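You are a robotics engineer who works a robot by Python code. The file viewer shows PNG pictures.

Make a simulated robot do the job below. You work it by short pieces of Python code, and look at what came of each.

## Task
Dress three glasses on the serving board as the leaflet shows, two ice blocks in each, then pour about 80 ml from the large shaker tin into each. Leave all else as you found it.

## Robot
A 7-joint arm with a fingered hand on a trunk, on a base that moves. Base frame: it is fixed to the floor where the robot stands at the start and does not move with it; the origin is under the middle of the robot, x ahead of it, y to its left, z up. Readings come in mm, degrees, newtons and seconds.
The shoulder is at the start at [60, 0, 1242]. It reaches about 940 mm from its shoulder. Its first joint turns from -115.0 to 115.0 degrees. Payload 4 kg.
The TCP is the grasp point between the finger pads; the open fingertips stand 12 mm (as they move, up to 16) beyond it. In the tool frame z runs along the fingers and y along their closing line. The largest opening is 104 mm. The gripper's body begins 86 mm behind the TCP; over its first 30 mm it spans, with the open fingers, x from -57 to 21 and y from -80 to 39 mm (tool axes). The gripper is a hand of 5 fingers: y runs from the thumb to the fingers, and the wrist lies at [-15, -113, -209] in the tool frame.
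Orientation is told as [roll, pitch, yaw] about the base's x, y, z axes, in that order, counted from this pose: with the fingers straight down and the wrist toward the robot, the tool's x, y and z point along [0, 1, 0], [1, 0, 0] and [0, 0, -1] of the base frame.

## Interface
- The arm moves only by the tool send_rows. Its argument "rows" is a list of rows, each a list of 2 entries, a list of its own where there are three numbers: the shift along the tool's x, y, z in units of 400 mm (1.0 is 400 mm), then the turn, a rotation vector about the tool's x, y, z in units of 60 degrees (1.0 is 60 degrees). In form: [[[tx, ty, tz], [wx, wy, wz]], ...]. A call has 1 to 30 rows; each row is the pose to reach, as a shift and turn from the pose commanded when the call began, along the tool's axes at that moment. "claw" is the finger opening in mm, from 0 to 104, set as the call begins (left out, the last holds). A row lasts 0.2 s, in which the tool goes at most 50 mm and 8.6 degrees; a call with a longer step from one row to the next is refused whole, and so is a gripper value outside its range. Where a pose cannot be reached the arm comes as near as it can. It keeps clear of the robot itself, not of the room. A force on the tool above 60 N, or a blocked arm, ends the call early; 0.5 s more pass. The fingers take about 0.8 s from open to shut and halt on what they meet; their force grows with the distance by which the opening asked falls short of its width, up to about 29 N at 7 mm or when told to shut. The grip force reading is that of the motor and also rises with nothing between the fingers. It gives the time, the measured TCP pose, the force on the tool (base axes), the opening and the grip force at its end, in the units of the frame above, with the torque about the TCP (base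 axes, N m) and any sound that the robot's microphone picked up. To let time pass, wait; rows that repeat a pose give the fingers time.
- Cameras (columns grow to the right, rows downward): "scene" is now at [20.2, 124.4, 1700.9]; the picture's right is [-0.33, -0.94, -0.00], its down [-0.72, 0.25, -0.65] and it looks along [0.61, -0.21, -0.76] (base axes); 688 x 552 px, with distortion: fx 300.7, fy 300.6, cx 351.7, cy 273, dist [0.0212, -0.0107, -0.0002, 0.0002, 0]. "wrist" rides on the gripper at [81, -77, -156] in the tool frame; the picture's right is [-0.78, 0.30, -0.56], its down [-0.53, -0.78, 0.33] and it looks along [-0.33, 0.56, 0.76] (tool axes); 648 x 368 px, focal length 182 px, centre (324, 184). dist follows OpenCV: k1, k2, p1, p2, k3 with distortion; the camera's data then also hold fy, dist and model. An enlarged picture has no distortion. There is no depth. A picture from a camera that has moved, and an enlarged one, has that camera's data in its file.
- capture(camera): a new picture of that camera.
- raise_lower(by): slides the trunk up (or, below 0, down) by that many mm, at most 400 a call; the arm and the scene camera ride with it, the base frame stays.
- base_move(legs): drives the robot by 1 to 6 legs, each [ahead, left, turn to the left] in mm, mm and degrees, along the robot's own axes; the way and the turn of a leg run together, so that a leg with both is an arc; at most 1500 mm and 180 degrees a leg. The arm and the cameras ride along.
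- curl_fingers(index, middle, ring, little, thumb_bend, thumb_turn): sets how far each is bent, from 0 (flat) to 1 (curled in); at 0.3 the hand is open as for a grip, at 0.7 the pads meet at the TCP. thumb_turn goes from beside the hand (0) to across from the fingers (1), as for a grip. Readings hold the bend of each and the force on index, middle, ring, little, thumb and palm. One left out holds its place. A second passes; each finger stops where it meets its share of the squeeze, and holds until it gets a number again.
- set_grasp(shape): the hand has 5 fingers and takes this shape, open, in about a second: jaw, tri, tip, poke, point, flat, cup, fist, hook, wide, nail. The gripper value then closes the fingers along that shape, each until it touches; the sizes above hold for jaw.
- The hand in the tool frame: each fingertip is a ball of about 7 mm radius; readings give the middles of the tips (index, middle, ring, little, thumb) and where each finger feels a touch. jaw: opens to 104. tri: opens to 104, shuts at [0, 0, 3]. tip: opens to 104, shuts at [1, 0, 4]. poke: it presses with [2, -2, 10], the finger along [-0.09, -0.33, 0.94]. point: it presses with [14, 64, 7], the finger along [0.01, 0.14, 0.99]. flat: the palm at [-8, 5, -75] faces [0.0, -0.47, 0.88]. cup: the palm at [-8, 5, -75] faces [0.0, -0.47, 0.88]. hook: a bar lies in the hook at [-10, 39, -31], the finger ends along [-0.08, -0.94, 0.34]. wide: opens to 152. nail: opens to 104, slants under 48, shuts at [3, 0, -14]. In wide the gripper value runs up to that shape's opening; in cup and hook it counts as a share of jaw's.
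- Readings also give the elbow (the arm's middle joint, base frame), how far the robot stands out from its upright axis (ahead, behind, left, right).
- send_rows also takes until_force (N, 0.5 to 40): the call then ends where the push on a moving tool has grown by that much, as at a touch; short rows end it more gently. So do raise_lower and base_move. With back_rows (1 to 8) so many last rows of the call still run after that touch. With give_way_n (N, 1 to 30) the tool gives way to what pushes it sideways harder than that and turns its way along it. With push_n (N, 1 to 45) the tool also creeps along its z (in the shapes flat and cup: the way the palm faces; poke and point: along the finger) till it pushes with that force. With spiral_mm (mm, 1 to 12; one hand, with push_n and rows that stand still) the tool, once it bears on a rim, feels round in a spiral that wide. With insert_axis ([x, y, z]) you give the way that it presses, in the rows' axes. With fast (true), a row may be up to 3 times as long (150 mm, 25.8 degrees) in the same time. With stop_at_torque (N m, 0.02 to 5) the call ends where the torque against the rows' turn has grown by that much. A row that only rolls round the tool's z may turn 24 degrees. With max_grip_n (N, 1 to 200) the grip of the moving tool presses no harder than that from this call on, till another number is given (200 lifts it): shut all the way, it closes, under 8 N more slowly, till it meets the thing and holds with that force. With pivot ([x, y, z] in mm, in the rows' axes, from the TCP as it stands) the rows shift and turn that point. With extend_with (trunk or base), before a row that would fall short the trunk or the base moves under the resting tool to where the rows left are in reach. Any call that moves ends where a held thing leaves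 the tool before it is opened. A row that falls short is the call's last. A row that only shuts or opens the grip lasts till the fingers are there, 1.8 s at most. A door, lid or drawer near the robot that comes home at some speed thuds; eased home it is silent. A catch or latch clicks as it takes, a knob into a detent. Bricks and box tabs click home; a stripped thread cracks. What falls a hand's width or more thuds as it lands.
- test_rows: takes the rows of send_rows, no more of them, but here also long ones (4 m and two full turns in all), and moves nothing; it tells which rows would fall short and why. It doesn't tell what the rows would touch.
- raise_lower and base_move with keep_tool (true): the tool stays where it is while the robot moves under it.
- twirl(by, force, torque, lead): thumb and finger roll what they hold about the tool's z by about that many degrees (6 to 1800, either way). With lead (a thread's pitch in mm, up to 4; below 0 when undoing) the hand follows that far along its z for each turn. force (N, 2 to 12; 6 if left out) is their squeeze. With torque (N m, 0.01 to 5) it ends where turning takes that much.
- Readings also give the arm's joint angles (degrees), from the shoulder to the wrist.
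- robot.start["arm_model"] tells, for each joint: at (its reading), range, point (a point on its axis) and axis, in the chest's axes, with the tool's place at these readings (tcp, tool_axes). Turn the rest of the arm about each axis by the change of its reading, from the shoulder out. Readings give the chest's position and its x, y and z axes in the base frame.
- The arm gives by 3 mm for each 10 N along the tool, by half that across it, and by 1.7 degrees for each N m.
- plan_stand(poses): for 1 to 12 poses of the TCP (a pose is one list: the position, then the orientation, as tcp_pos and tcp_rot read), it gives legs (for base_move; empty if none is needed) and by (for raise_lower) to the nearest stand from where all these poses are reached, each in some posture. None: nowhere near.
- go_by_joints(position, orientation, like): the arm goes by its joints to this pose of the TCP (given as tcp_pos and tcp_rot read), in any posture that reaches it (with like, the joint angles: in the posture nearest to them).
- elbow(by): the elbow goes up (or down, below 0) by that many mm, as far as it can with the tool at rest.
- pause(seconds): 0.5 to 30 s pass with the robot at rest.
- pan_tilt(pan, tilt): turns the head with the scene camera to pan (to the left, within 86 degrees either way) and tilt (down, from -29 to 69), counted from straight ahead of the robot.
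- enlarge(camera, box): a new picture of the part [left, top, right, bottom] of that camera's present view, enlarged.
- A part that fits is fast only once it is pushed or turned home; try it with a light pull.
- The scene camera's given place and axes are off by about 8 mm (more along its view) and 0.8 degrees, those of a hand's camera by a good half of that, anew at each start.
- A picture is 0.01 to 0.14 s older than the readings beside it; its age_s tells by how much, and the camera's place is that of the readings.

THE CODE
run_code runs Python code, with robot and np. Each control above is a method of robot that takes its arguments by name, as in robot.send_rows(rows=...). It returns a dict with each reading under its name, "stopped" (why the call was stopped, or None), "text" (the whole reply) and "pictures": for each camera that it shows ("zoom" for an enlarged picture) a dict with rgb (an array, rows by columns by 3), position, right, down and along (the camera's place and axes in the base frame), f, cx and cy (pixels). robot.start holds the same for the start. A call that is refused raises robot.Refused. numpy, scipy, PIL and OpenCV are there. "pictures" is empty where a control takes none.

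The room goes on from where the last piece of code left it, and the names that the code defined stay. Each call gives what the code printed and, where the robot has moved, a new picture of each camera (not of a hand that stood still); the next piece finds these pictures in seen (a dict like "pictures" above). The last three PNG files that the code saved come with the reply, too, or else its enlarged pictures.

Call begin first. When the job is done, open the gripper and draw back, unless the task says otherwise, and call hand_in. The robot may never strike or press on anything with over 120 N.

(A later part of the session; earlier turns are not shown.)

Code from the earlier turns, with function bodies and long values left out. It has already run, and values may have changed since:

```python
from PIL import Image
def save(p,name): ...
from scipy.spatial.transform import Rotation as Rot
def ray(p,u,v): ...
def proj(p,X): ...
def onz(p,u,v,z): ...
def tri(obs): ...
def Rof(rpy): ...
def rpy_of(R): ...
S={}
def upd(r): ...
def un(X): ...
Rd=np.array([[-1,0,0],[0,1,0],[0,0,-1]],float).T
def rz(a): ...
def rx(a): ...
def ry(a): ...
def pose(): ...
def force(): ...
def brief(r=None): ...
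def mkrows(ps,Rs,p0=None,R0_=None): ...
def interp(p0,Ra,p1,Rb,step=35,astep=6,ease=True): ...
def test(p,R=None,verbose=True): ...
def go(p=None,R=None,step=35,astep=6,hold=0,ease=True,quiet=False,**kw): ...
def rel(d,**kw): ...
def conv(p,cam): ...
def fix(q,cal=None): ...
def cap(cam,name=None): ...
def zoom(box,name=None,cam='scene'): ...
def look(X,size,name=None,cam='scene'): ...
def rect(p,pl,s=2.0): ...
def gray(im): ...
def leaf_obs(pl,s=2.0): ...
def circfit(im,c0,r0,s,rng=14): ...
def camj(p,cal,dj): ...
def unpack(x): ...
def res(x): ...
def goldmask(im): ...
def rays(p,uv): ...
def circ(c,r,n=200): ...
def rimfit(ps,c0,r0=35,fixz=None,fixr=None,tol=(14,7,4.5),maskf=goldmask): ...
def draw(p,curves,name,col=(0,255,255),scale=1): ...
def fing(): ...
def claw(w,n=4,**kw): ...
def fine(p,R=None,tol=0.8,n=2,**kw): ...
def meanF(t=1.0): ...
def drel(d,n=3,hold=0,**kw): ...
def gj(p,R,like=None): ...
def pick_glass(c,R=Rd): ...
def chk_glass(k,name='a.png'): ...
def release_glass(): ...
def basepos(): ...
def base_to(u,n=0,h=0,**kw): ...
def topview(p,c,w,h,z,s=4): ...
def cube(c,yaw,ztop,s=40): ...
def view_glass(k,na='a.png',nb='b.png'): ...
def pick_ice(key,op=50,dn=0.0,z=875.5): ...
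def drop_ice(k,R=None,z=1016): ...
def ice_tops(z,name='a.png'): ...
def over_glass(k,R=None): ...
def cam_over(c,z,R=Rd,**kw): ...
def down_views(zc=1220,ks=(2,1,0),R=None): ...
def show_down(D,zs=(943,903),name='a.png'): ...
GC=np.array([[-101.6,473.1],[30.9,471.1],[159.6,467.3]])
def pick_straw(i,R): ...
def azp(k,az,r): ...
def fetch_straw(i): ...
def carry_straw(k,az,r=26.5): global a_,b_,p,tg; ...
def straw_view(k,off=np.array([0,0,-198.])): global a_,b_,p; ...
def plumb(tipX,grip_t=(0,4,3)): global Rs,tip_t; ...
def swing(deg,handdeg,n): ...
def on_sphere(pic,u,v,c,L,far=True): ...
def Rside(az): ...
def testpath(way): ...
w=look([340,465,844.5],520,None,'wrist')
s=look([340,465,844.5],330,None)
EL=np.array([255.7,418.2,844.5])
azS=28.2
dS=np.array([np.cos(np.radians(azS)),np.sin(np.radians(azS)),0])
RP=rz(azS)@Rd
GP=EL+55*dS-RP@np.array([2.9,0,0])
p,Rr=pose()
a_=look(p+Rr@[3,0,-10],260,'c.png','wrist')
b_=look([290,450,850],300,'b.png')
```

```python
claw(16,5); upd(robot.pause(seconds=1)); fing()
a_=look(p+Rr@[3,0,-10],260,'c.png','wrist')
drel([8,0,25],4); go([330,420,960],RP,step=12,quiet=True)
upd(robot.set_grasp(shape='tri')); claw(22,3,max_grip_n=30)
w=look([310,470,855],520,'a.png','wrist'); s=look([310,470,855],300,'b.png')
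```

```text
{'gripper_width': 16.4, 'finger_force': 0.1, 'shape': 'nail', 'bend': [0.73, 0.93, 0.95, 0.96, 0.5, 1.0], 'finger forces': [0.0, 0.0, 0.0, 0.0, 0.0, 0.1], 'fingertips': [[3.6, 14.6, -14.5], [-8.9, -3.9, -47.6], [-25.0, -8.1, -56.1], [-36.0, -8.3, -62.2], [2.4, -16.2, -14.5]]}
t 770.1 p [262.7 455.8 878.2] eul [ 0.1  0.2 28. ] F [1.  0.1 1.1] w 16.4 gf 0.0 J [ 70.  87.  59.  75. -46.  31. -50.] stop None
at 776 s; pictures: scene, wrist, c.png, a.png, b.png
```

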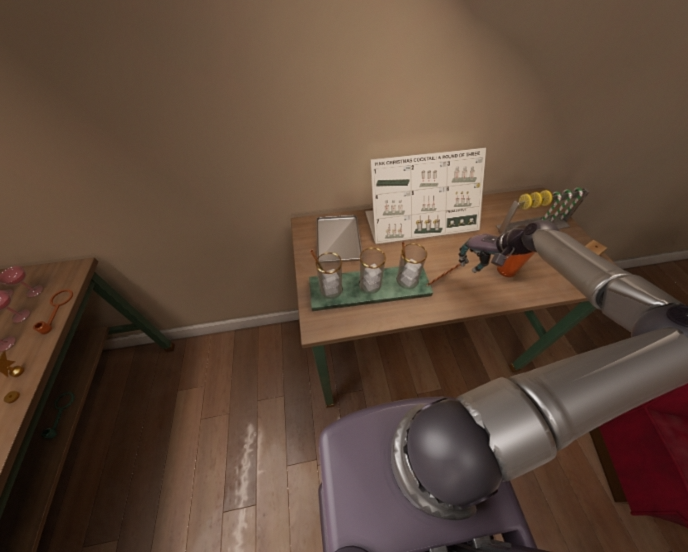

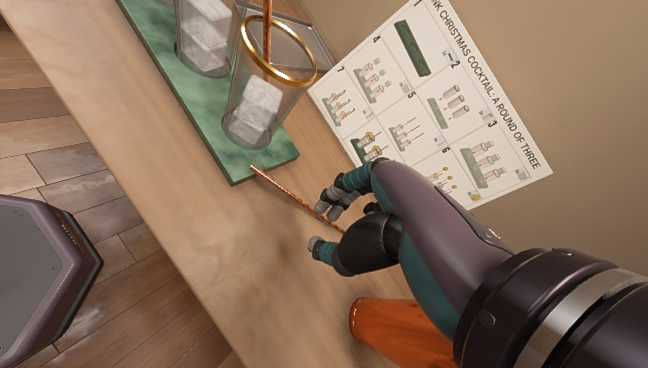

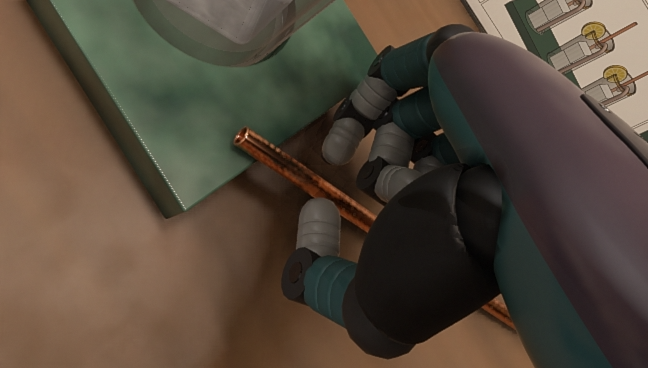

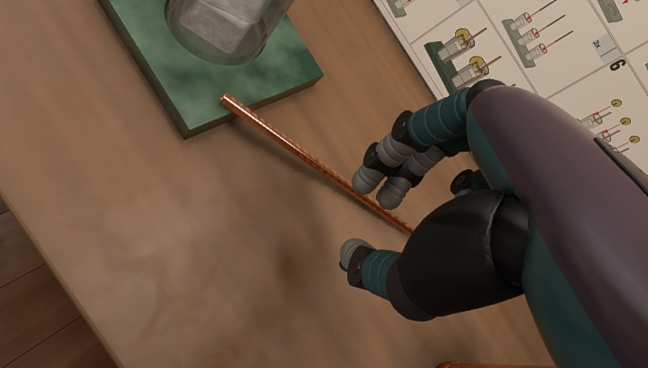

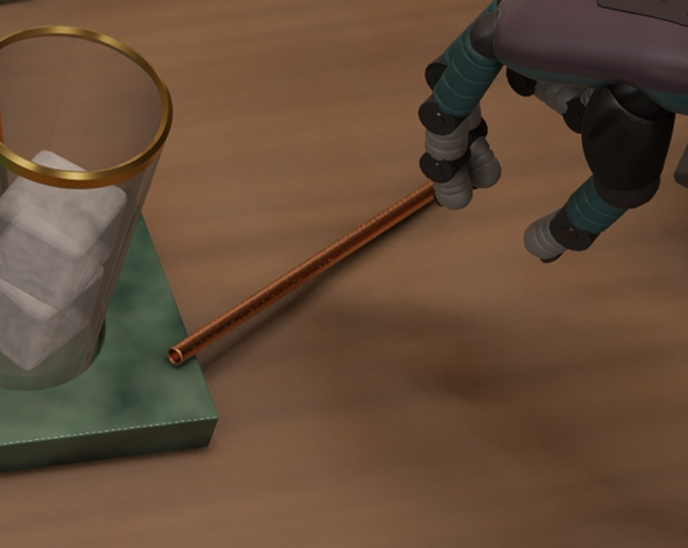

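```python
T,e=tri([(s,175,356),(w,224,98)]); print(T,e)
# direction: second points on the axis in both views
def planeN(p,a,b):
    o,d1=ray(p,*a); _,d2=ray(p,*b); n_=np.cross(d1,d2); return n_/np.linalg.norm(n_)
n1=planeN(s,(175,356),(430,195)); n2=planeN(w,(224,98),(408,229))
sl=-(20.5)/199
for n_ in (n1,n2):
    azs=np.linspace(20,36,161); D_=np.stack([np.cos(np.radians(azs)),np.sin(np.radians(azs)),sl+0*azs],1); print('az',azs[np.argmin(np.abs(D_@n_))],end=' ')
dd=np.cross(n1,n2); dd/=np.linalg.norm(dd)*np.sign(dd[0]); print(dd*100)
azS=28.3; el=np.degrees(np.arctan(-sl)); RP=rz(azS)@ry(el)@Rd; dS=-RP[:,0]; print(dS*100)
GP=T+52*dS-RP@np.array([0,0,3.7])
go([GP[0]+10,GP[1],920],RP,step=12,quiet=True)
fine(GP+[0,0,18],RP,step=8)
a_=look(GP,150,None,'wrist'); b_=look(GP,170,None); cs=[np.array([T,T+210*dS]),np.array([T+52*dS])]; draw(a_,cs,'a.png'); draw(b_,cs,'b.png'); fing()
```

```text
[217.8 434.7 863.7] [0.2 0.2]
az 27.2 az 27.5 [89.6 44.  -5.9]
[ 87.6  47.2 -10.2]
t 780.8 p [262.7 459.4 880. ] eul [ 0.1  6.2 28.3] F [-0.1 -0.5  0.2] w 20.2 gf 0.0 J [ 69.  90.  62.  69. -41.  39. -54.] stop None
{'gripper_width': 20.2, 'finger_force': 0.0, 'shape': 'tri', 'bend': [0.61, 0.61, 0.95, 0.96, 0.62, 1.0], 'finger forces': [0.0, 0.0, 0.1, 0.0, 0.0, 0.2], 'fingertips': [[8.5, 18.1, 4.1], [-9.5, 17.5, 3.8], [-25.0, -8.1, -56.1], [-36.0, -8.3, -62.2], [-0.1, -19.1, 3.2]]}
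at 781 s; pictures: scene, wrist, a.png, b.png
```

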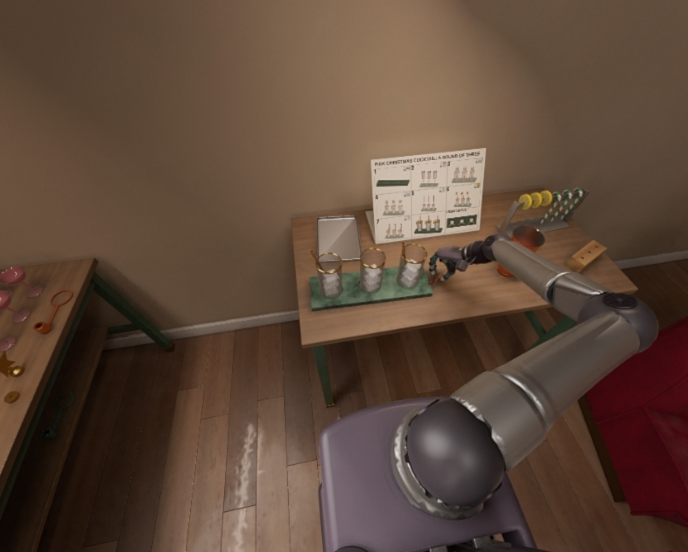

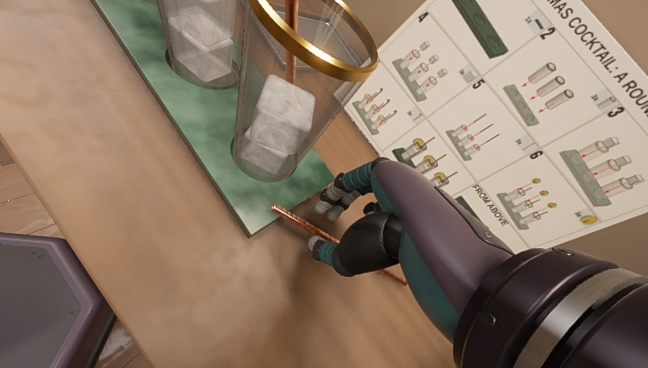

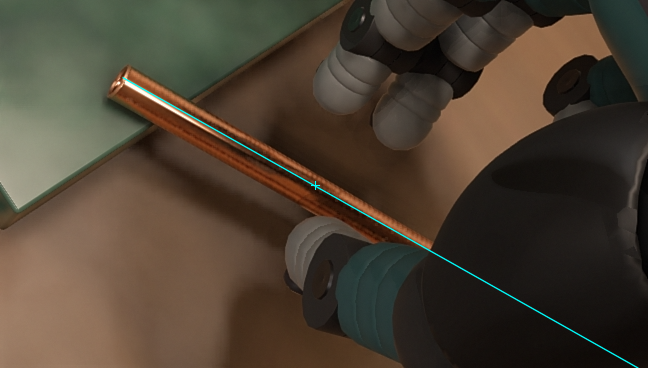

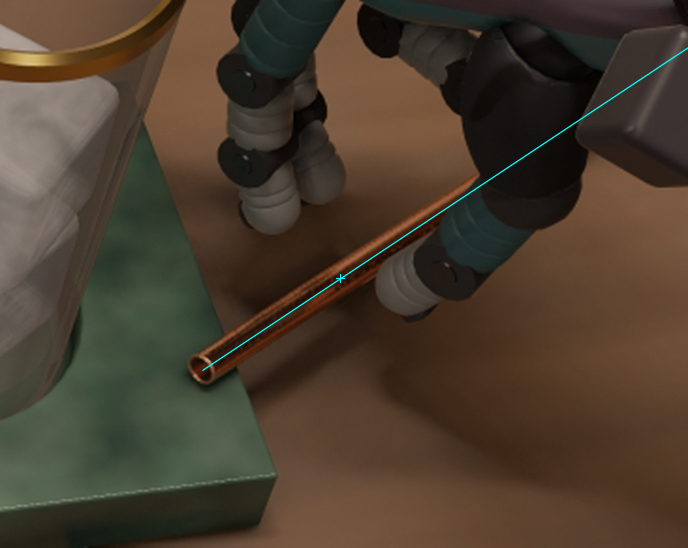

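```python
def touches(n=6,idx=(0,1,4)):
    T_=[];F_=[]
    for i in range(n):
        upd(robot.pause(seconds=0.5)); t=S.get('touch') or [None]*5
        T_.append([t[j] if t[j] is not None else [np.nan]*3 for j in idx]); F_.append([S['fingertips'][j] for j in idx])
    print('touch',np.nanmean(np.array(T_,float),0).round(1).tolist(),'tips',np.mean(F_,0).round(1).tolist(),'w',S['gripper_width'],'ff',S['finger forces'])
azS=27.8; RP=rz(azS)@ry(el)@Rd; dS=-RP[:,0]
G_=T+52*dS-1.5*RP[:,1]; G_[2]=860.0
GP=G_-RP@np.array([0,0,3.7])
go(GP,RP,step=3,until_force=1.5)
fine(GP,RP,tol=0.6,n=2)
claw(0,8,max_grip_n=4); touches(4)
a_=look(GP,150,'a.png','wrist')
```

```text
t 782.8 p [265.4 458.7 862.5] eul [-0.2  5.9 28.2] F [0.2 0.3 0.1] w 20.2 gf 0.0 J [ 68.  91.  61.  68. -41.  39. -55.] stop None
t 784.5 p [264.5 458.7 861.8] eul [-0.   5.7 27.7] F [0.4 0.  0.2] w 20.2 gf 0.1 J [ 69.  92.  62.  68. -43.  38. -54.] stop None
touch [[8.6, 2.1, 2.9], [-9.0, 2.9, 2.1], [0.3, -4.2, 2.0]] tips [[8.5, 7.3, 3.5], [-8.4, 8.0, 4.0], [0.7, -10.2, 3.1]] w 1.7 ff [2.7, 2.1, 0.1, 0.0, 4.8, 0.0]
at 789 s; pictures: scene, wrist, a.png
```

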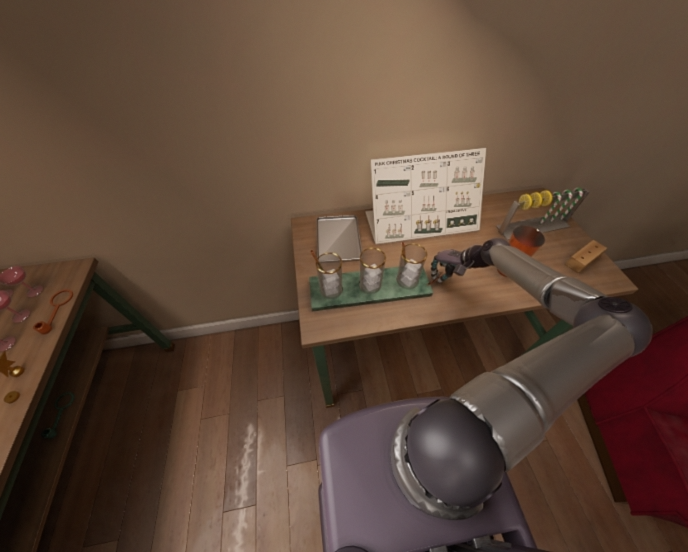

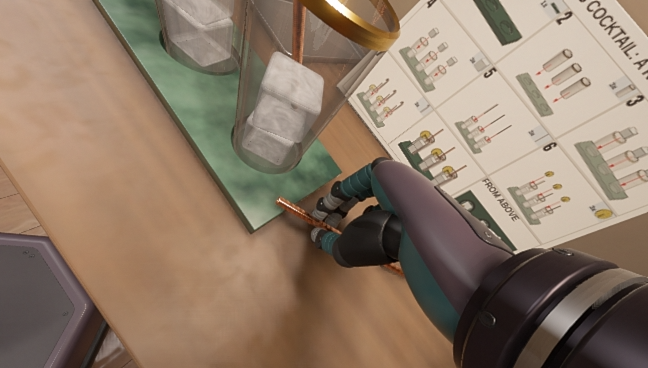

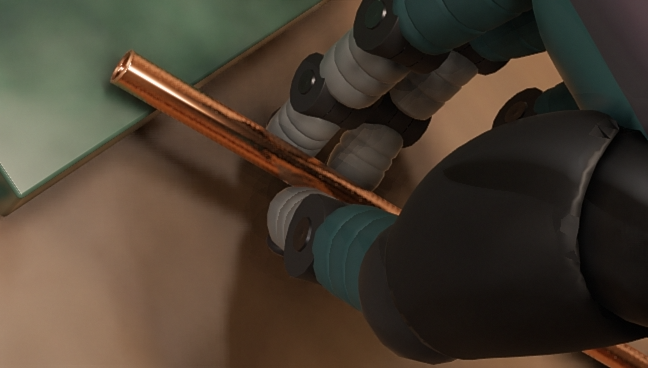

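```python
claw(16,4); drel([0,0,2.6],2,1)
claw(0,8,max_grip_n=4); touches(6)
a_=look(GP,150,'a.png','wrist')
```

```text
t 791.3 p [264.1 458.4 865.4] eul [-0.   5.7 27.7] F [-0.5 -0.5  0.1] w 16.1 gf 0.1 J [ 69.  91.  62.  68. -43.  38. -53.] stop None
touch [[9.0, 4.1, 4.0], [-9.0, 4.0, 3.8], [-0.3, -4.1, 4.0]] tips [[8.9, 8.7, 4.2], [-8.9, 9.7, 4.2], [0.3, -9.7, 2.5]] w 2.3 ff [2.3, 2.5, 0.1, 0.0, 4.9, 0.1]
at 797 s; pictures: scene, wrist, a.png
```

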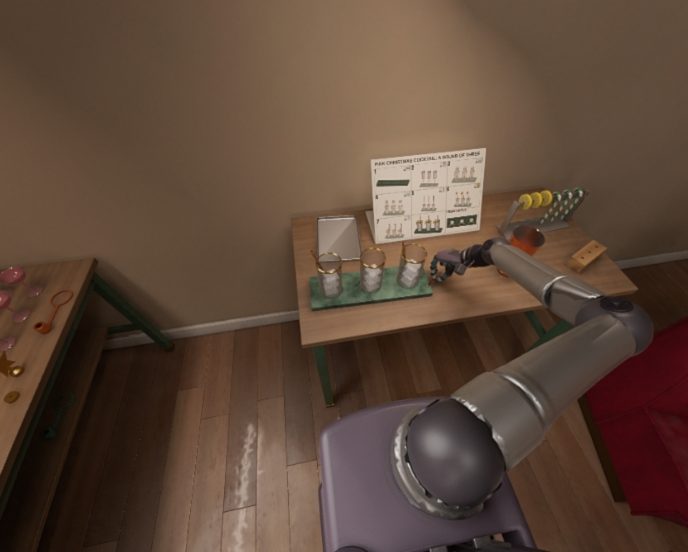

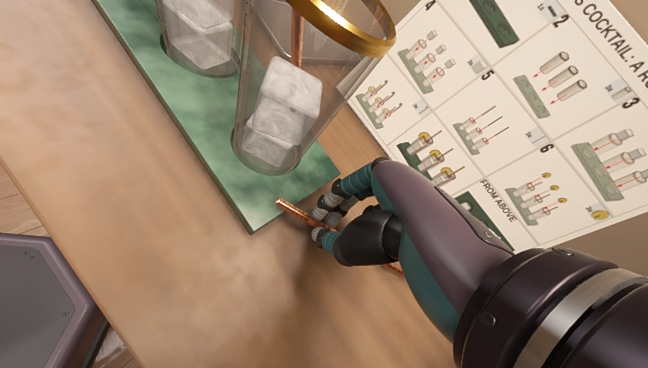

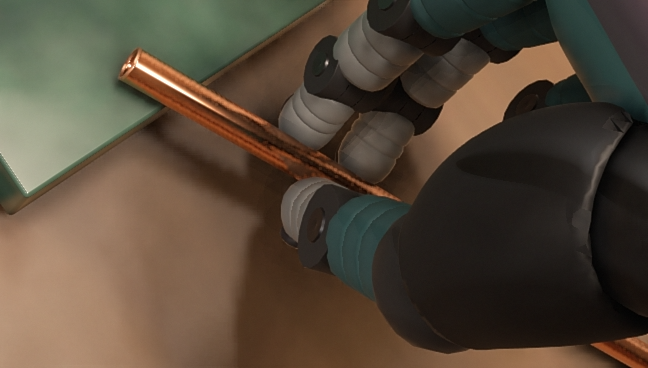

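```python
prev=look(pose()[0],260,None,'wrist')
drel([3,1,12],4,1); touches(6)
p,Rr=pose(); a_=look(p,260,None,'wrist')
Image.fromarray(np.vstack([prev['rgb'],a_['rgb']])).save('a.png')
b_=look([330,490,860],300,'b.png')
tg=azp(1,108,27.5)
testpath([([300,490,885],rz(10)@ry(8)@Rd),([365,555,885],rz(-80)@ry(8)@Rd),([365,530,975],rz(-80)@ry(45)@Rd),([350,497,1025],Rside(100)),([340,497,1190],Rside(100))])
```

```text
t 797.7 p [267.1 459.9 878.7] eul [-0.   5.7 27.7] F [ 0.1 -0.6 -0.1] w 2.3 gf 4.1 J [ 69.  90.  62.  69. -42.  39. -53.] stop None
touch [[9.1, 3.7, 4.0], [-8.9, 4.0, 5.0], [-0.2, -3.9, 4.1]] tips [[8.9, 8.6, 4.2], [-8.8, 9.7, 4.2], [0.0, -9.3, 3.1]] w 2.3 ff [2.9, 2.6, 0.0, 0.0, 5.6, 0.1]
13 every row is in reach
fingertips at the last pose, as now bent (base frame): [[593.0, 145.0, 1198.0], [593.0, 145.0, 1180.0], [545.0, 96.0, 1164.0], [542.0, 92.0, 1152.0], [577.0, 154.0, 1189.0]]
at 801 s; pictures: scene, wrist, a.png, b.png
```

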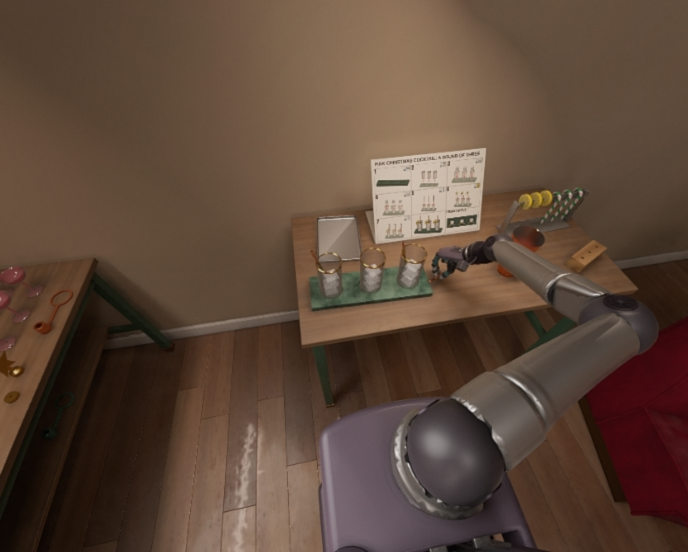

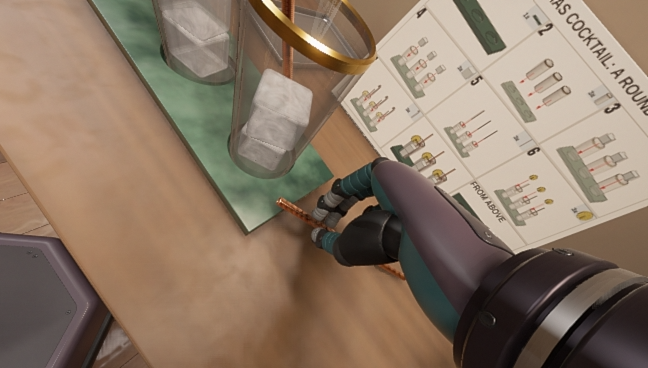

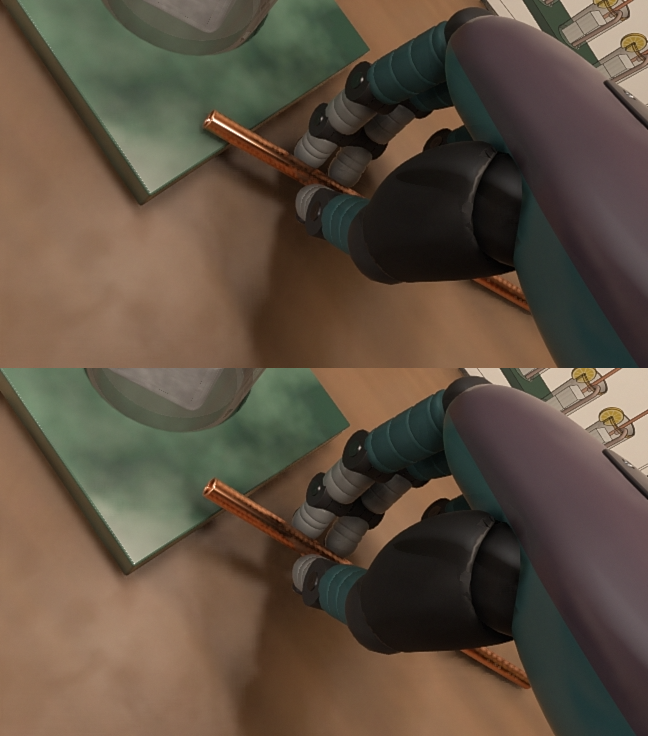

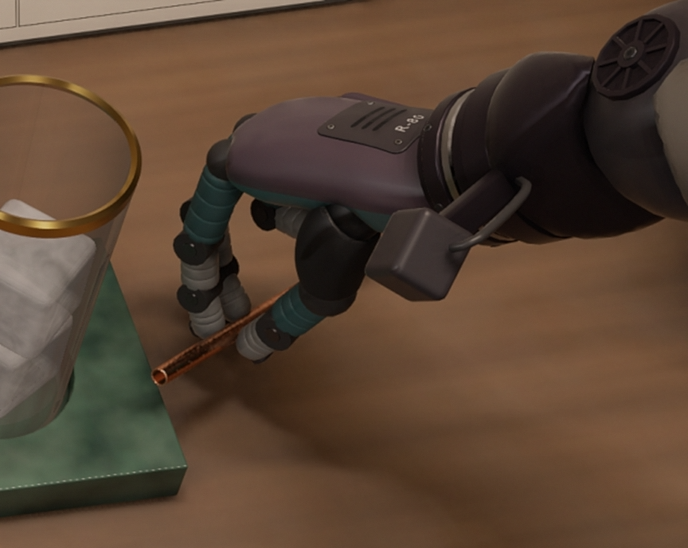

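```python
go([305,490,890],rz(10)@ry(8)@Rd,step=10,astep=3)
if not S['stopped']: go([365,555,892],rz(-80)@ry(8)@Rd,step=10,astep=3); touches(2); print(un(S['elbow']))
if not S['stopped']: go([365,540,935],rz(-80)@ry(25)@Rd,step=10,astep=3,quiet=True)
if not S['stopped']: go([365,530,980],rz(-80)@ry(45)@Rd,step=10,astep=3); touches(2); print(un(S['elbow']))
p,Rr=pose(); a_=look(p,260,'a.png','wrist'); b_=look([365,480,920],330,'b.png')
```

```text
t 802.8 p [303.7 490.1 889.4] eul [0.1 8.3 9.9] F [-0.3  0.2  0.6] w 2.3 gf 4.0 J [ 66.  87.  58.  64. -39.  32. -38.] stop None
t 810.6 p [366.8 553.7 891.5] eul [ -0.2   8.  -80.2] F [ 0.4 -0.9 -0.1] w 2.6 gf 3.4 J [ 10.  80. -32.  54.  -0.  26.  72.] stop None
touch [[9.2, 4.0, 3.0], [-8.0, 3.8, 6.0], [0.2, -3.7, 4.2]] tips [[8.9, 9.0, 3.9], [-8.0, 9.3, 3.7], [-0.2, -9.7, 3.4]] w 2.6 ff [2.0, 2.4, 0.0, 0.0, 4.3, 0.1]
[  67.9  272.7 1298.3]
t 815.8 p [366.4 529.2 979.3] eul [ -0.1  45.1 -80.1] F [-0.3  0.5 -0.4] w 2.6 gf 4.4 J [ 26.  61. -11.  86.  -3. -22.  73.] stop None
touch [[9.1, 4.0, 3.6], [-8.4, 3.0, 6.5], [0.2, -3.8, 3.4]] tips [[8.9, 9.0, 3.9], [-8.7, 8.3, 4.1], [-0.2, -9.7, 3.4]] w 2.6 ff [1.9, 2.0, 0.1, 0.1, 4.1, 0.0]
[ 139.7  213.9 1406.4]
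at 817 s; pictures: scene, wrist, a.png, b.png
```

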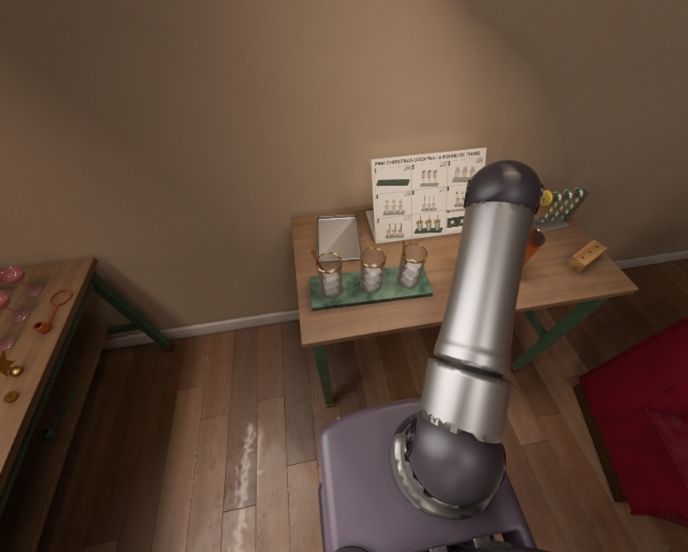

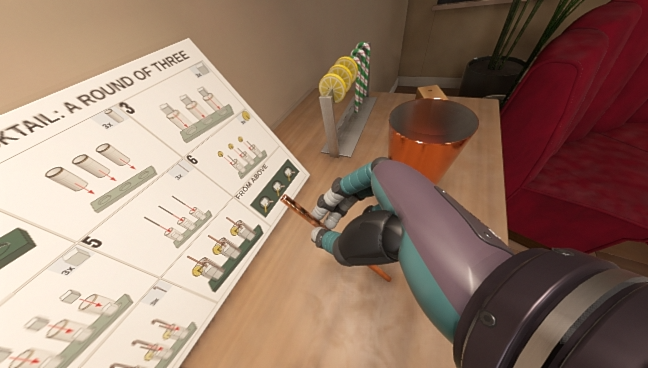

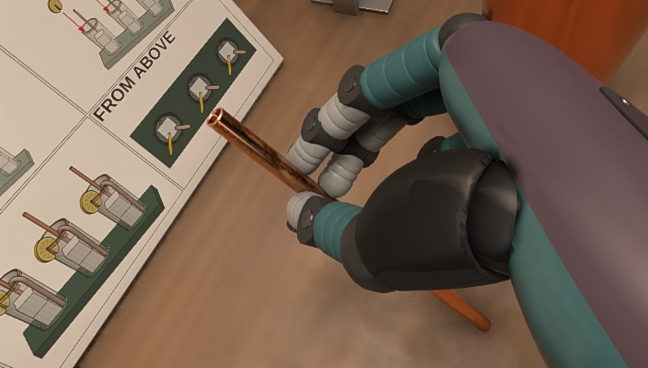

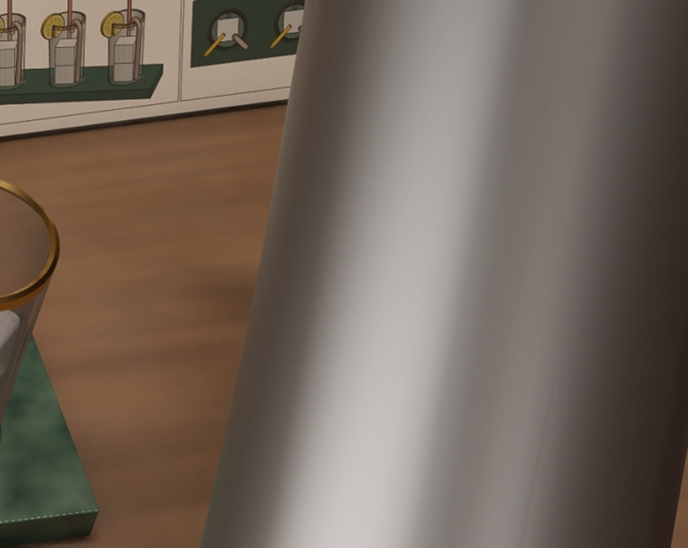

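```python
gc_t=np.array([0,0,4.4])
Fo=on_sphere(a_,484,323,p+Rr@gc_t,158); To=on_sphere(a_,216,118,p+Rr@gc_t,52,far=False); To2=on_sphere(a_,216,118,p+Rr@gc_t,52,far=True)
Fo2=on_sphere(a_,484,323,p+Rr@gc_t,158,far=False)
for X in (Fo,Fo2,To,To2): print(X,Rr.T@(X-p))
```

```text
[377.6 453.4 839.9] [-152.9   -2.1   44.2]
[ 313.1  466.  1109.6] [  54.7  -63.9 -129.4]
[ 360.2  563.4 1017.6] [51.6 -0.3 -2.4]
[370.8 581.3 993.2] [45.4 13.2 26. ]
at 817 s; pictures: none, as the robot has not moved
```

```python
Rv=rz(-80)@ry(78)@Rd
go([360,515,1012],rz(-80)@ry(62)@Rd,step=10,astep=3,quiet=True)
if not S['stopped']: go([355,500,1035],Rv,step=10,astep=3); touches(1)
testpath([([340,520,1180],Rv),([300,560,1250],Rv),([tg[0],tg[1],1250],Rv),([tg[0],tg[1],1063],Rv)])
p,Rr=pose(); a_=look(p-[0,0,50],300,'a.png','wrist')
```

```text
t 819.2 p [ 358.9  517.7 1013. ] eul [  0.2  62.  -79.6] F [-0.4  0.  -0.2] w 2.0 gf 4.0 J [ 34.  60.  -3.  93. -10. -42.  80.] stop None
  !! off by 3.0 0.3
t 821.1 p [ 354.   498.6 1035. ] eul [ -0.5  77.9 -80.5] F [-0.1  1.1 -0.8] w 2.0 gf 4.2 J [ 40.  63.   1.  97. -13. -61.  86.] stop None
touch [[9.4, 4.6, 3.2], [-7.8, 3.6, 6.0], [1.4, -2.8, 4.4]] tips [[8.1, 10.0, 3.9], [-8.1, 8.7, 4.3], [0.3, -9.1, 2.7]] w 2.0 ff [2.2, 2.0, 0.0, 0.1, 4.4, 0.0]
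8 every row is in reach
fingertips at the last pose, as now bent (base frame): [[358.0, 357.0, 1071.0], [356.0, 355.0, 1054.0], [307.0, 304.0, 1051.0], [302.0, 298.0, 1041.0], [341.0, 365.0, 1062.0]]
at 822 s; pictures: scene, wrist, a.png
```

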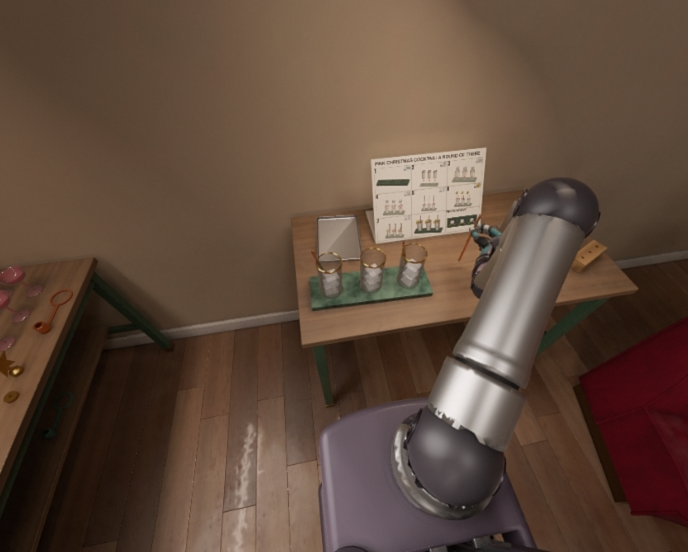

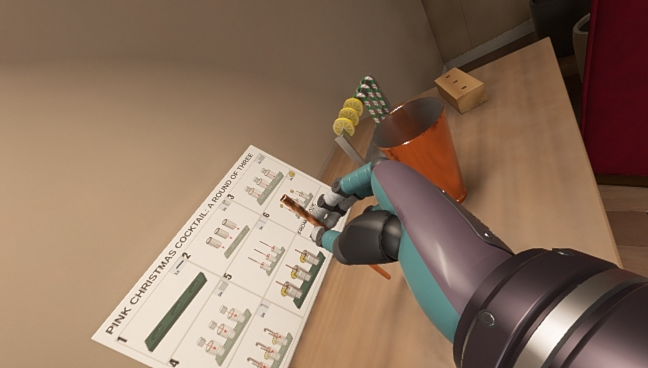

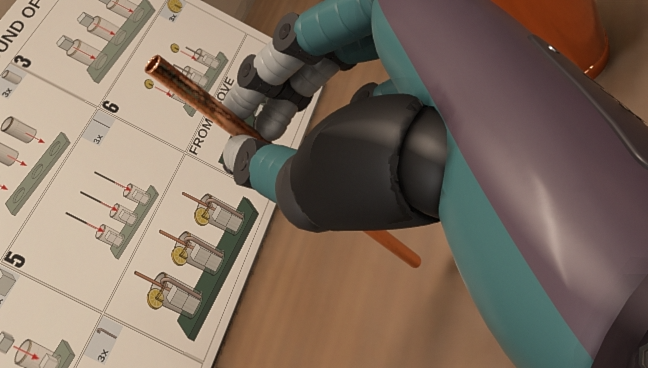

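```python
b_=look(p-[0,0,55],300,'b.png')
```

```text
at 822 s; pictures: b.png
```

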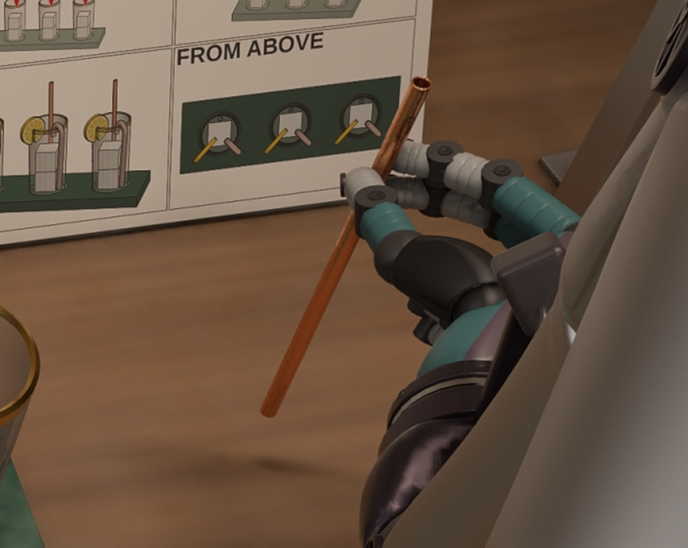

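```python
Fo,e1=tri([(b_,268,412),(a_,416,263)]); To,e2=tri([(b_,422,84),(a_,154,65)]); print(Fo,e1,To,e2,np.linalg.norm(To-Fo))
foot_t=Rr.T@(Fo-p); top_t=Rr.T@(To-p); print(foot_t,top_t)
d=(Fo-To)/np.linalg.norm(Fo-To); Rs=Rot.align_vectors([[0,0,-1]],[d])[0].as_matrix()@Rr; print('tilt',np.degrees(np.arccos(-d[2])))
tg=azp(1,107,27.8)
def fgo(X,**kw): return go(np.array(X,float)-Rs@foot_t,Rs,**kw)
fgo([345,545,1035],step=14,quiet=True)
if not S['stopped']: fgo([tg[0]+10,545,1035],step=14)
if not S['stopped']: fine(np.array([*tg,1020])-Rs@foot_t,Rs,step=8)
touches(1); print(un(S['elbow']))
def straw_view2(k):
    global p,Rr,a_,b_
    p,Rr=pose(); F=p+Rr@foot_t
    b_=look(F,200,None); a_=look(F,200,None,'wrist')
    cs=[np.array([F]),circ([*GC[k],998.5],37.7),np.array([[*tg,943]])]
    draw(a_,cs,'c.png'); draw(b_,cs,'b.png')
straw_view2(1)
```

```text
[351.9 506.5 878.7] [0.1 0.1] [ 353.3  502.5 1086.8] [0.3 0.3] 208.1705076024441
[-151.3   -0.8   40.3] [51.4 -0.  -7. ]
tilt 1.1709820658975818
t 824.8 p [ 348.9  539.  1191.9] eul [  0.   76.8 -80.1] F [0.4 0.2 0.3] w 2.0 gf 4.5 J [ 37.  43.   3.  98. -11. -40.  87.] stop None
  !! off by 3.1 0.2
t 830.7 p [  30.2  541.  1189.9] eul [  0.   76.8 -80.1] F [-0.6  0.  -0.3] w 2.0 gf 3.7 J [  0.  35.  10. 114.  43. -58.  57.] stop None
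  !! off by 4.1 0.2
t 833.1 p [  26.8  493.1 1176.1] eul [  2.6  76.9 -77.6] F [-1.   0.7 -0.8] w 2.0 gf 3.9 J [ -0.  34.  10. 123.  42. -65.  61.] stop None
  !! off by 3.1 0.4
t 834.5 p [  23.   492.2 1176.4] eul [  0.9  76.9 -78.8] F [-0.9  0.6  0.1] w 2.0 gf 4.3 J [ -1.  34.  11. 123.  42. -65.  61.] stop None
touch [[9.1, 4.4, 3.4], [-8.1, 3.5, 6.7], [1.6, -2.3, 4.1]] tips [[8.1, 10.0, 3.9], [-8.1, 8.7, 4.3], [0.3, -9.1, 2.7]] w 2.0 ff [2.3, 2.0, 0.0, 0.1, 4.3, 0.0]
[   3.5  130.9 1528.4]
at 835 s; pictures: scene, wrist, c.png, b.png
```

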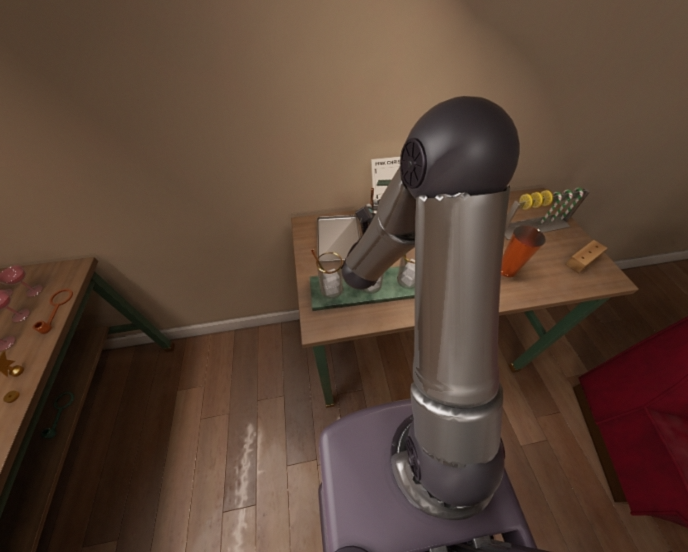

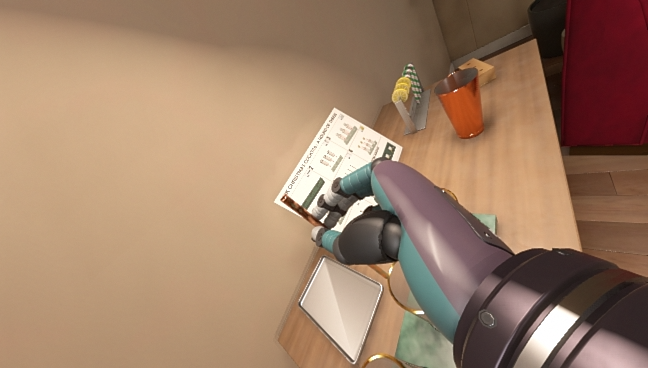

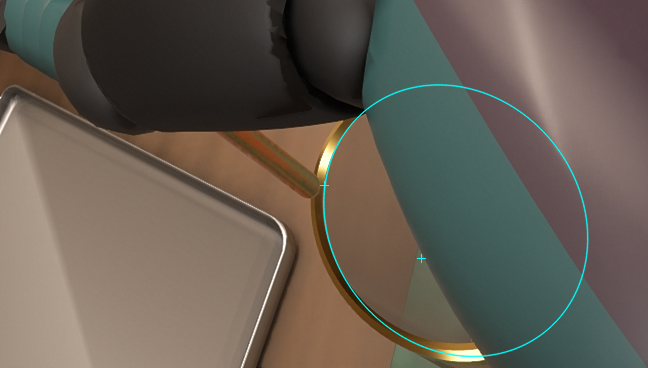

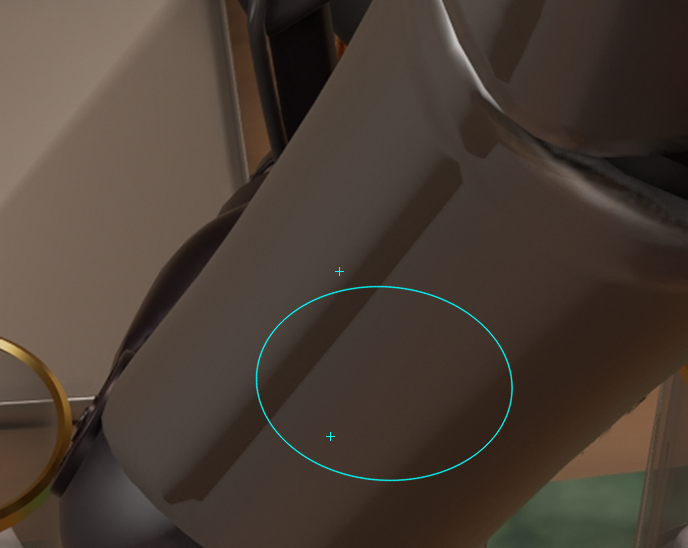

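```python
tg2=tg+np.array([0.5,-2])
fgo([*tg2,990],step=4,until_force=1.2)
if not S['stopped']: fine(np.array([*tg2,955])-Rs@foot_t,Rs,step=6,n=1)
straw_view2(1); touches(1)
```

```text
t 837.2 p [  22.3  490.6 1157.9] eul [  1.3  77.  -78.9] F [ 0.5  0.3 -0.7] w 0.0 gf 4.2 J [ -1.  37.  10. 122.  41. -67.  63.] stop stopped in row 8: the force on the tool changed by as much as was asked; the commanded pose now lies on the row's line, as far along as the tool got
  >> ["stopped in row 8: the force on the tool changed by as much as was asked; the commanded pose now lies on the row's line, as far along as the tool got"]
code99:7: RuntimeWarning: Mean of empty slice
  print('touch',np.nanmean(np.array(T_,float),0).round(1).tolist(),'tips',np.mean(F_,0).round(1).tolist(),'w',S['gripper_width'],'ff',S['finger forces'])
touch [[nan, nan, nan], [nan, nan, nan], [nan, nan, nan]] tips [[9.8, 6.2, 4.2], [-8.5, 5.8, 3.2], [-0.1, -3.6, 1.9]] w 0.0 ff [0.0, 0.0, 0.1, 0.0, 0.0, 0.1]
at 838 s; pictures: scene, wrist, c.png, b.png
```

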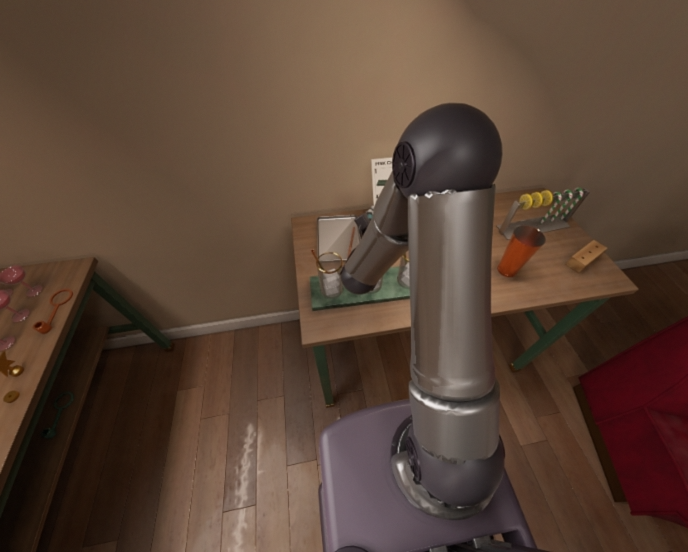

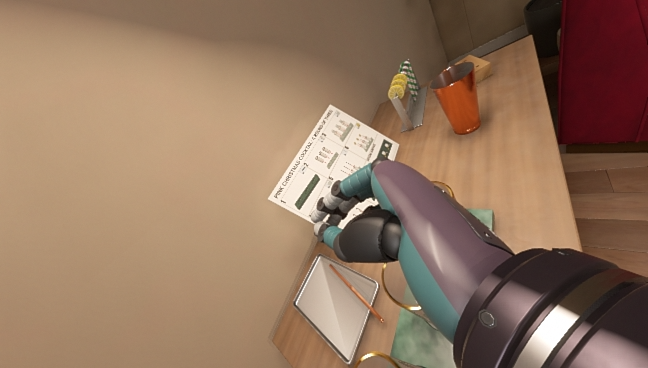

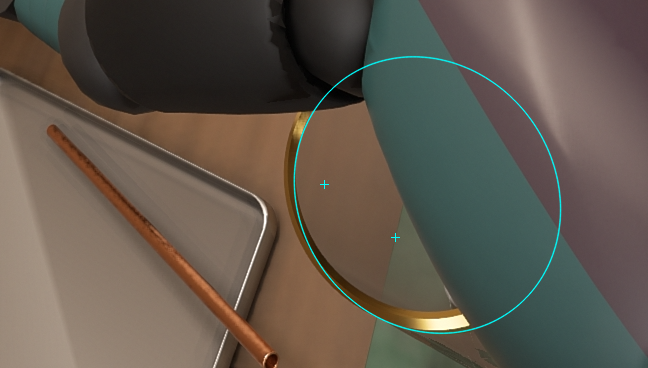

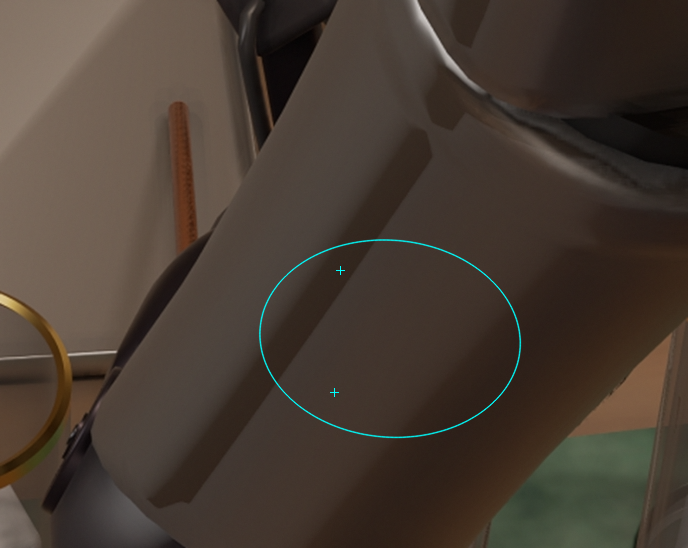

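```python
go([40,520,1230],step=20,quiet=True)
go([110,560,1170],Rd,step=20,astep=5)
claw(22,3,max_grip_n=30)
go([110,600,1130],Rd,quiet=True)
w=look([-10,650,855],420,'a.png','wrist'); s=look([-10,650,855],300,'b.png'); print(un(S['elbow']))
```

```text
t 845.8 p [ 109.9  559.  1168.6] eul [-0.2  0.2 -0.3] F [0.6 0.2 0.4] w 0.0 gf 4.1 J [ 40.  42.  44.  79. -36.  34.  10.] stop None
[ 161.8  154.5 1458.9]
at 848 s; pictures: scene, wrist, a.png, b.png
```

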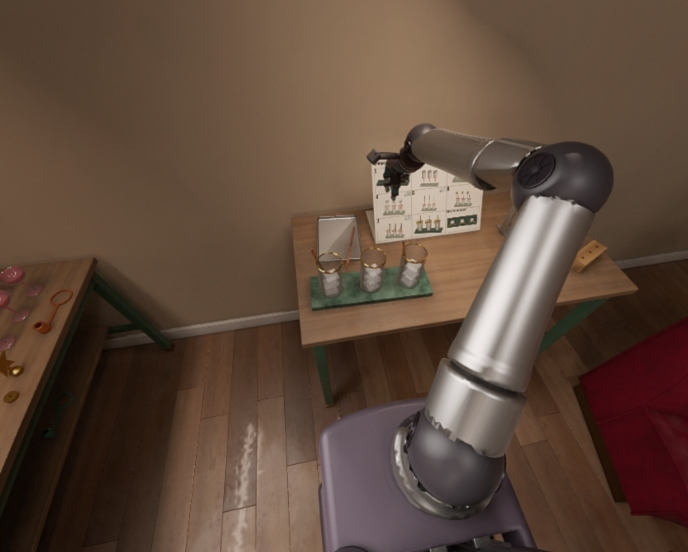

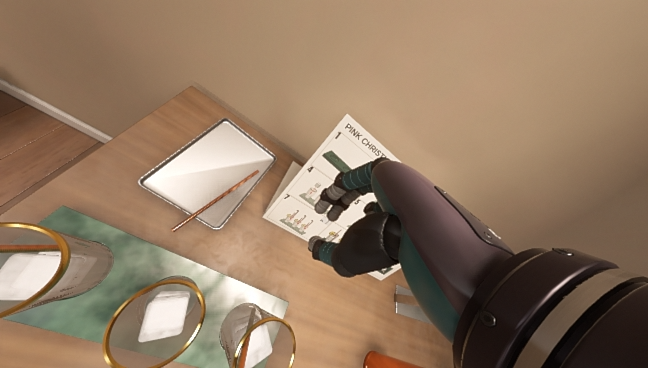

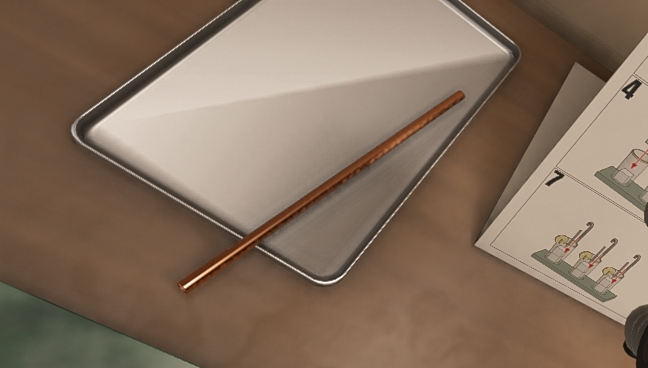

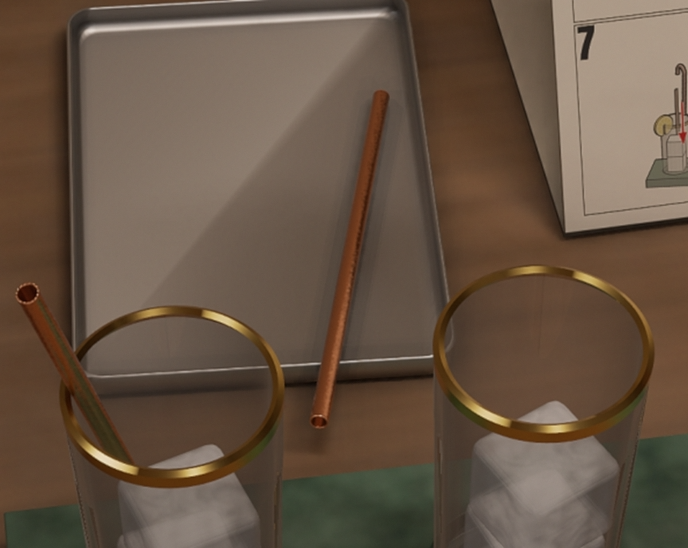

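```python
T,e1=tri([(s,319,421),(w,182,287)]); F,e2=tri([(s,381,96),(w,461,95)]); print(T,e1,F,e2,np.linalg.norm(T-F))
print('rim crossing',tri([(s,329,366),(w,249,240)]))
dS=(F-T)/np.linalg.norm(F-T); azS=np.degrees(np.arctan2(dS[1],dS[0])); el=-np.degrees(np.arcsin(dS[2])); print(azS,el)
RP=rz(azS-180)@ry(-el)@Rd; print(RP[:,0]*100,dS*100)
GP=T+68*dS-RP@np.array([0,0,3.7]); print(GP)
def Rup(az): return rz(az)@ry(-90)@Rd   # index side down, fingers level, pointing to azimuth az
testpath([([-10,620,1100],RP),(GP,RP)])
```

```text
[-35.5 564.5 859.4] [0.5 0.5] [ 27.  762.3 848.7] [0.9 0.9] 207.73292280988397
rim crossing (array([-25.2, 602.1, 849.3]), array([0.3, 0.3]))
72.46007708795584 2.9469816879013395
[30.1 95.2 -5.1] [30.1 95.2 -5.1]
[-15.  629.4 859.6]
9 would fall short: row 6, 7, 8, 9 (row 6: joint 4 at its end (1 is at the shoulder); short by 12.0 mm and 11.0 degrees; no clear posture reaches the last pose from here; it does with the base 100.0 mm ahead and 0.0 to the left and the trunk moved by -150.0; it does with the tool turned by [29.0, -7.0, -1.0] degrees about the base axes; with extend_with the robot looks for a place from which the rows are in reach)
fingertips at the last pose, as now bent (base frame): [[425.0, 471.0, 855.0], [410.0, 461.0, 856.0], [386.0, 476.0, 917.0], [376.0, 471.0, 923.0], [399.0, 498.0, 856.0]]
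at 848 s; pictures: scene, wrist
```

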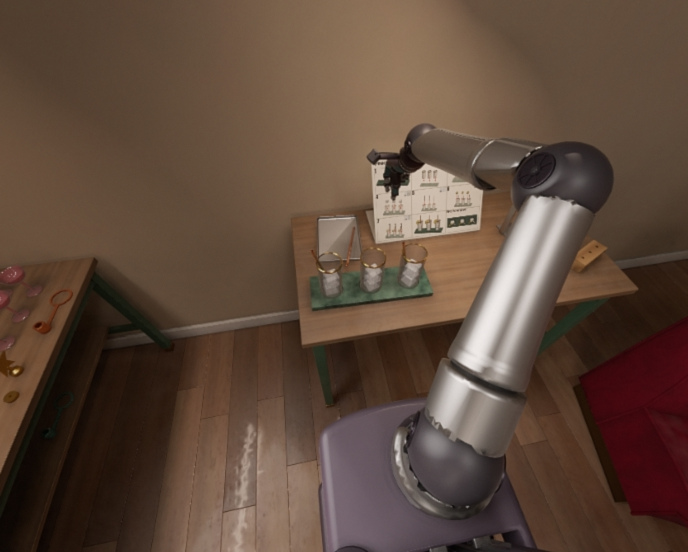

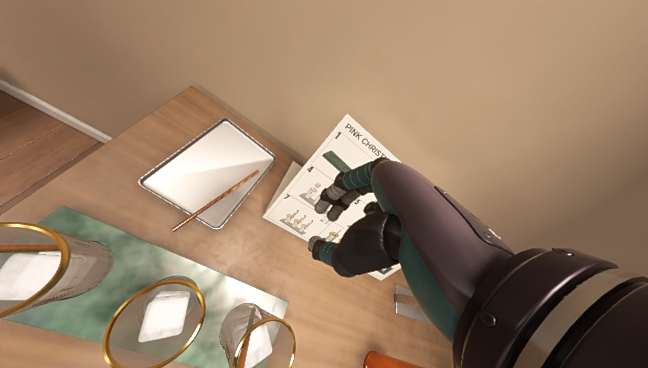

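```python
go([40,520,1180],Rd,quiet=True)
base_to(-30,-20)
testpath([([-15,630,1100],RP),(GP,RP)])
```

```text
t 849.8 p [  42.6  521.6 1177.7] eul [ 0.3  0.  -0.1] F [-1.   0.2 -0.5] w 21.3 gf 0.0 J [ 36.  33.  42.  90. -36.  30.  20.] stop None
  !! off by 3.8 0.3
base (array([-30. , -18.2]), np.float64(-0.23016729309522788)) None
t 851.4 p [   5.9  621.6 1177.3] eul [0.  0.1 0.1] F [-1.4  0.8  0.1] w 21.3 gf 0.1 J [ 36.  33.  42.  90. -36.  30.  20.] stop None
9 every row is in reach
fingertips at the last pose, as now bent (base frame): [[423.0, 470.0, 856.0], [408.0, 461.0, 856.0], [384.0, 476.0, 917.0], [374.0, 471.0, 924.0], [396.0, 498.0, 857.0]]
at 851 s; pictures: scene, wrist
```

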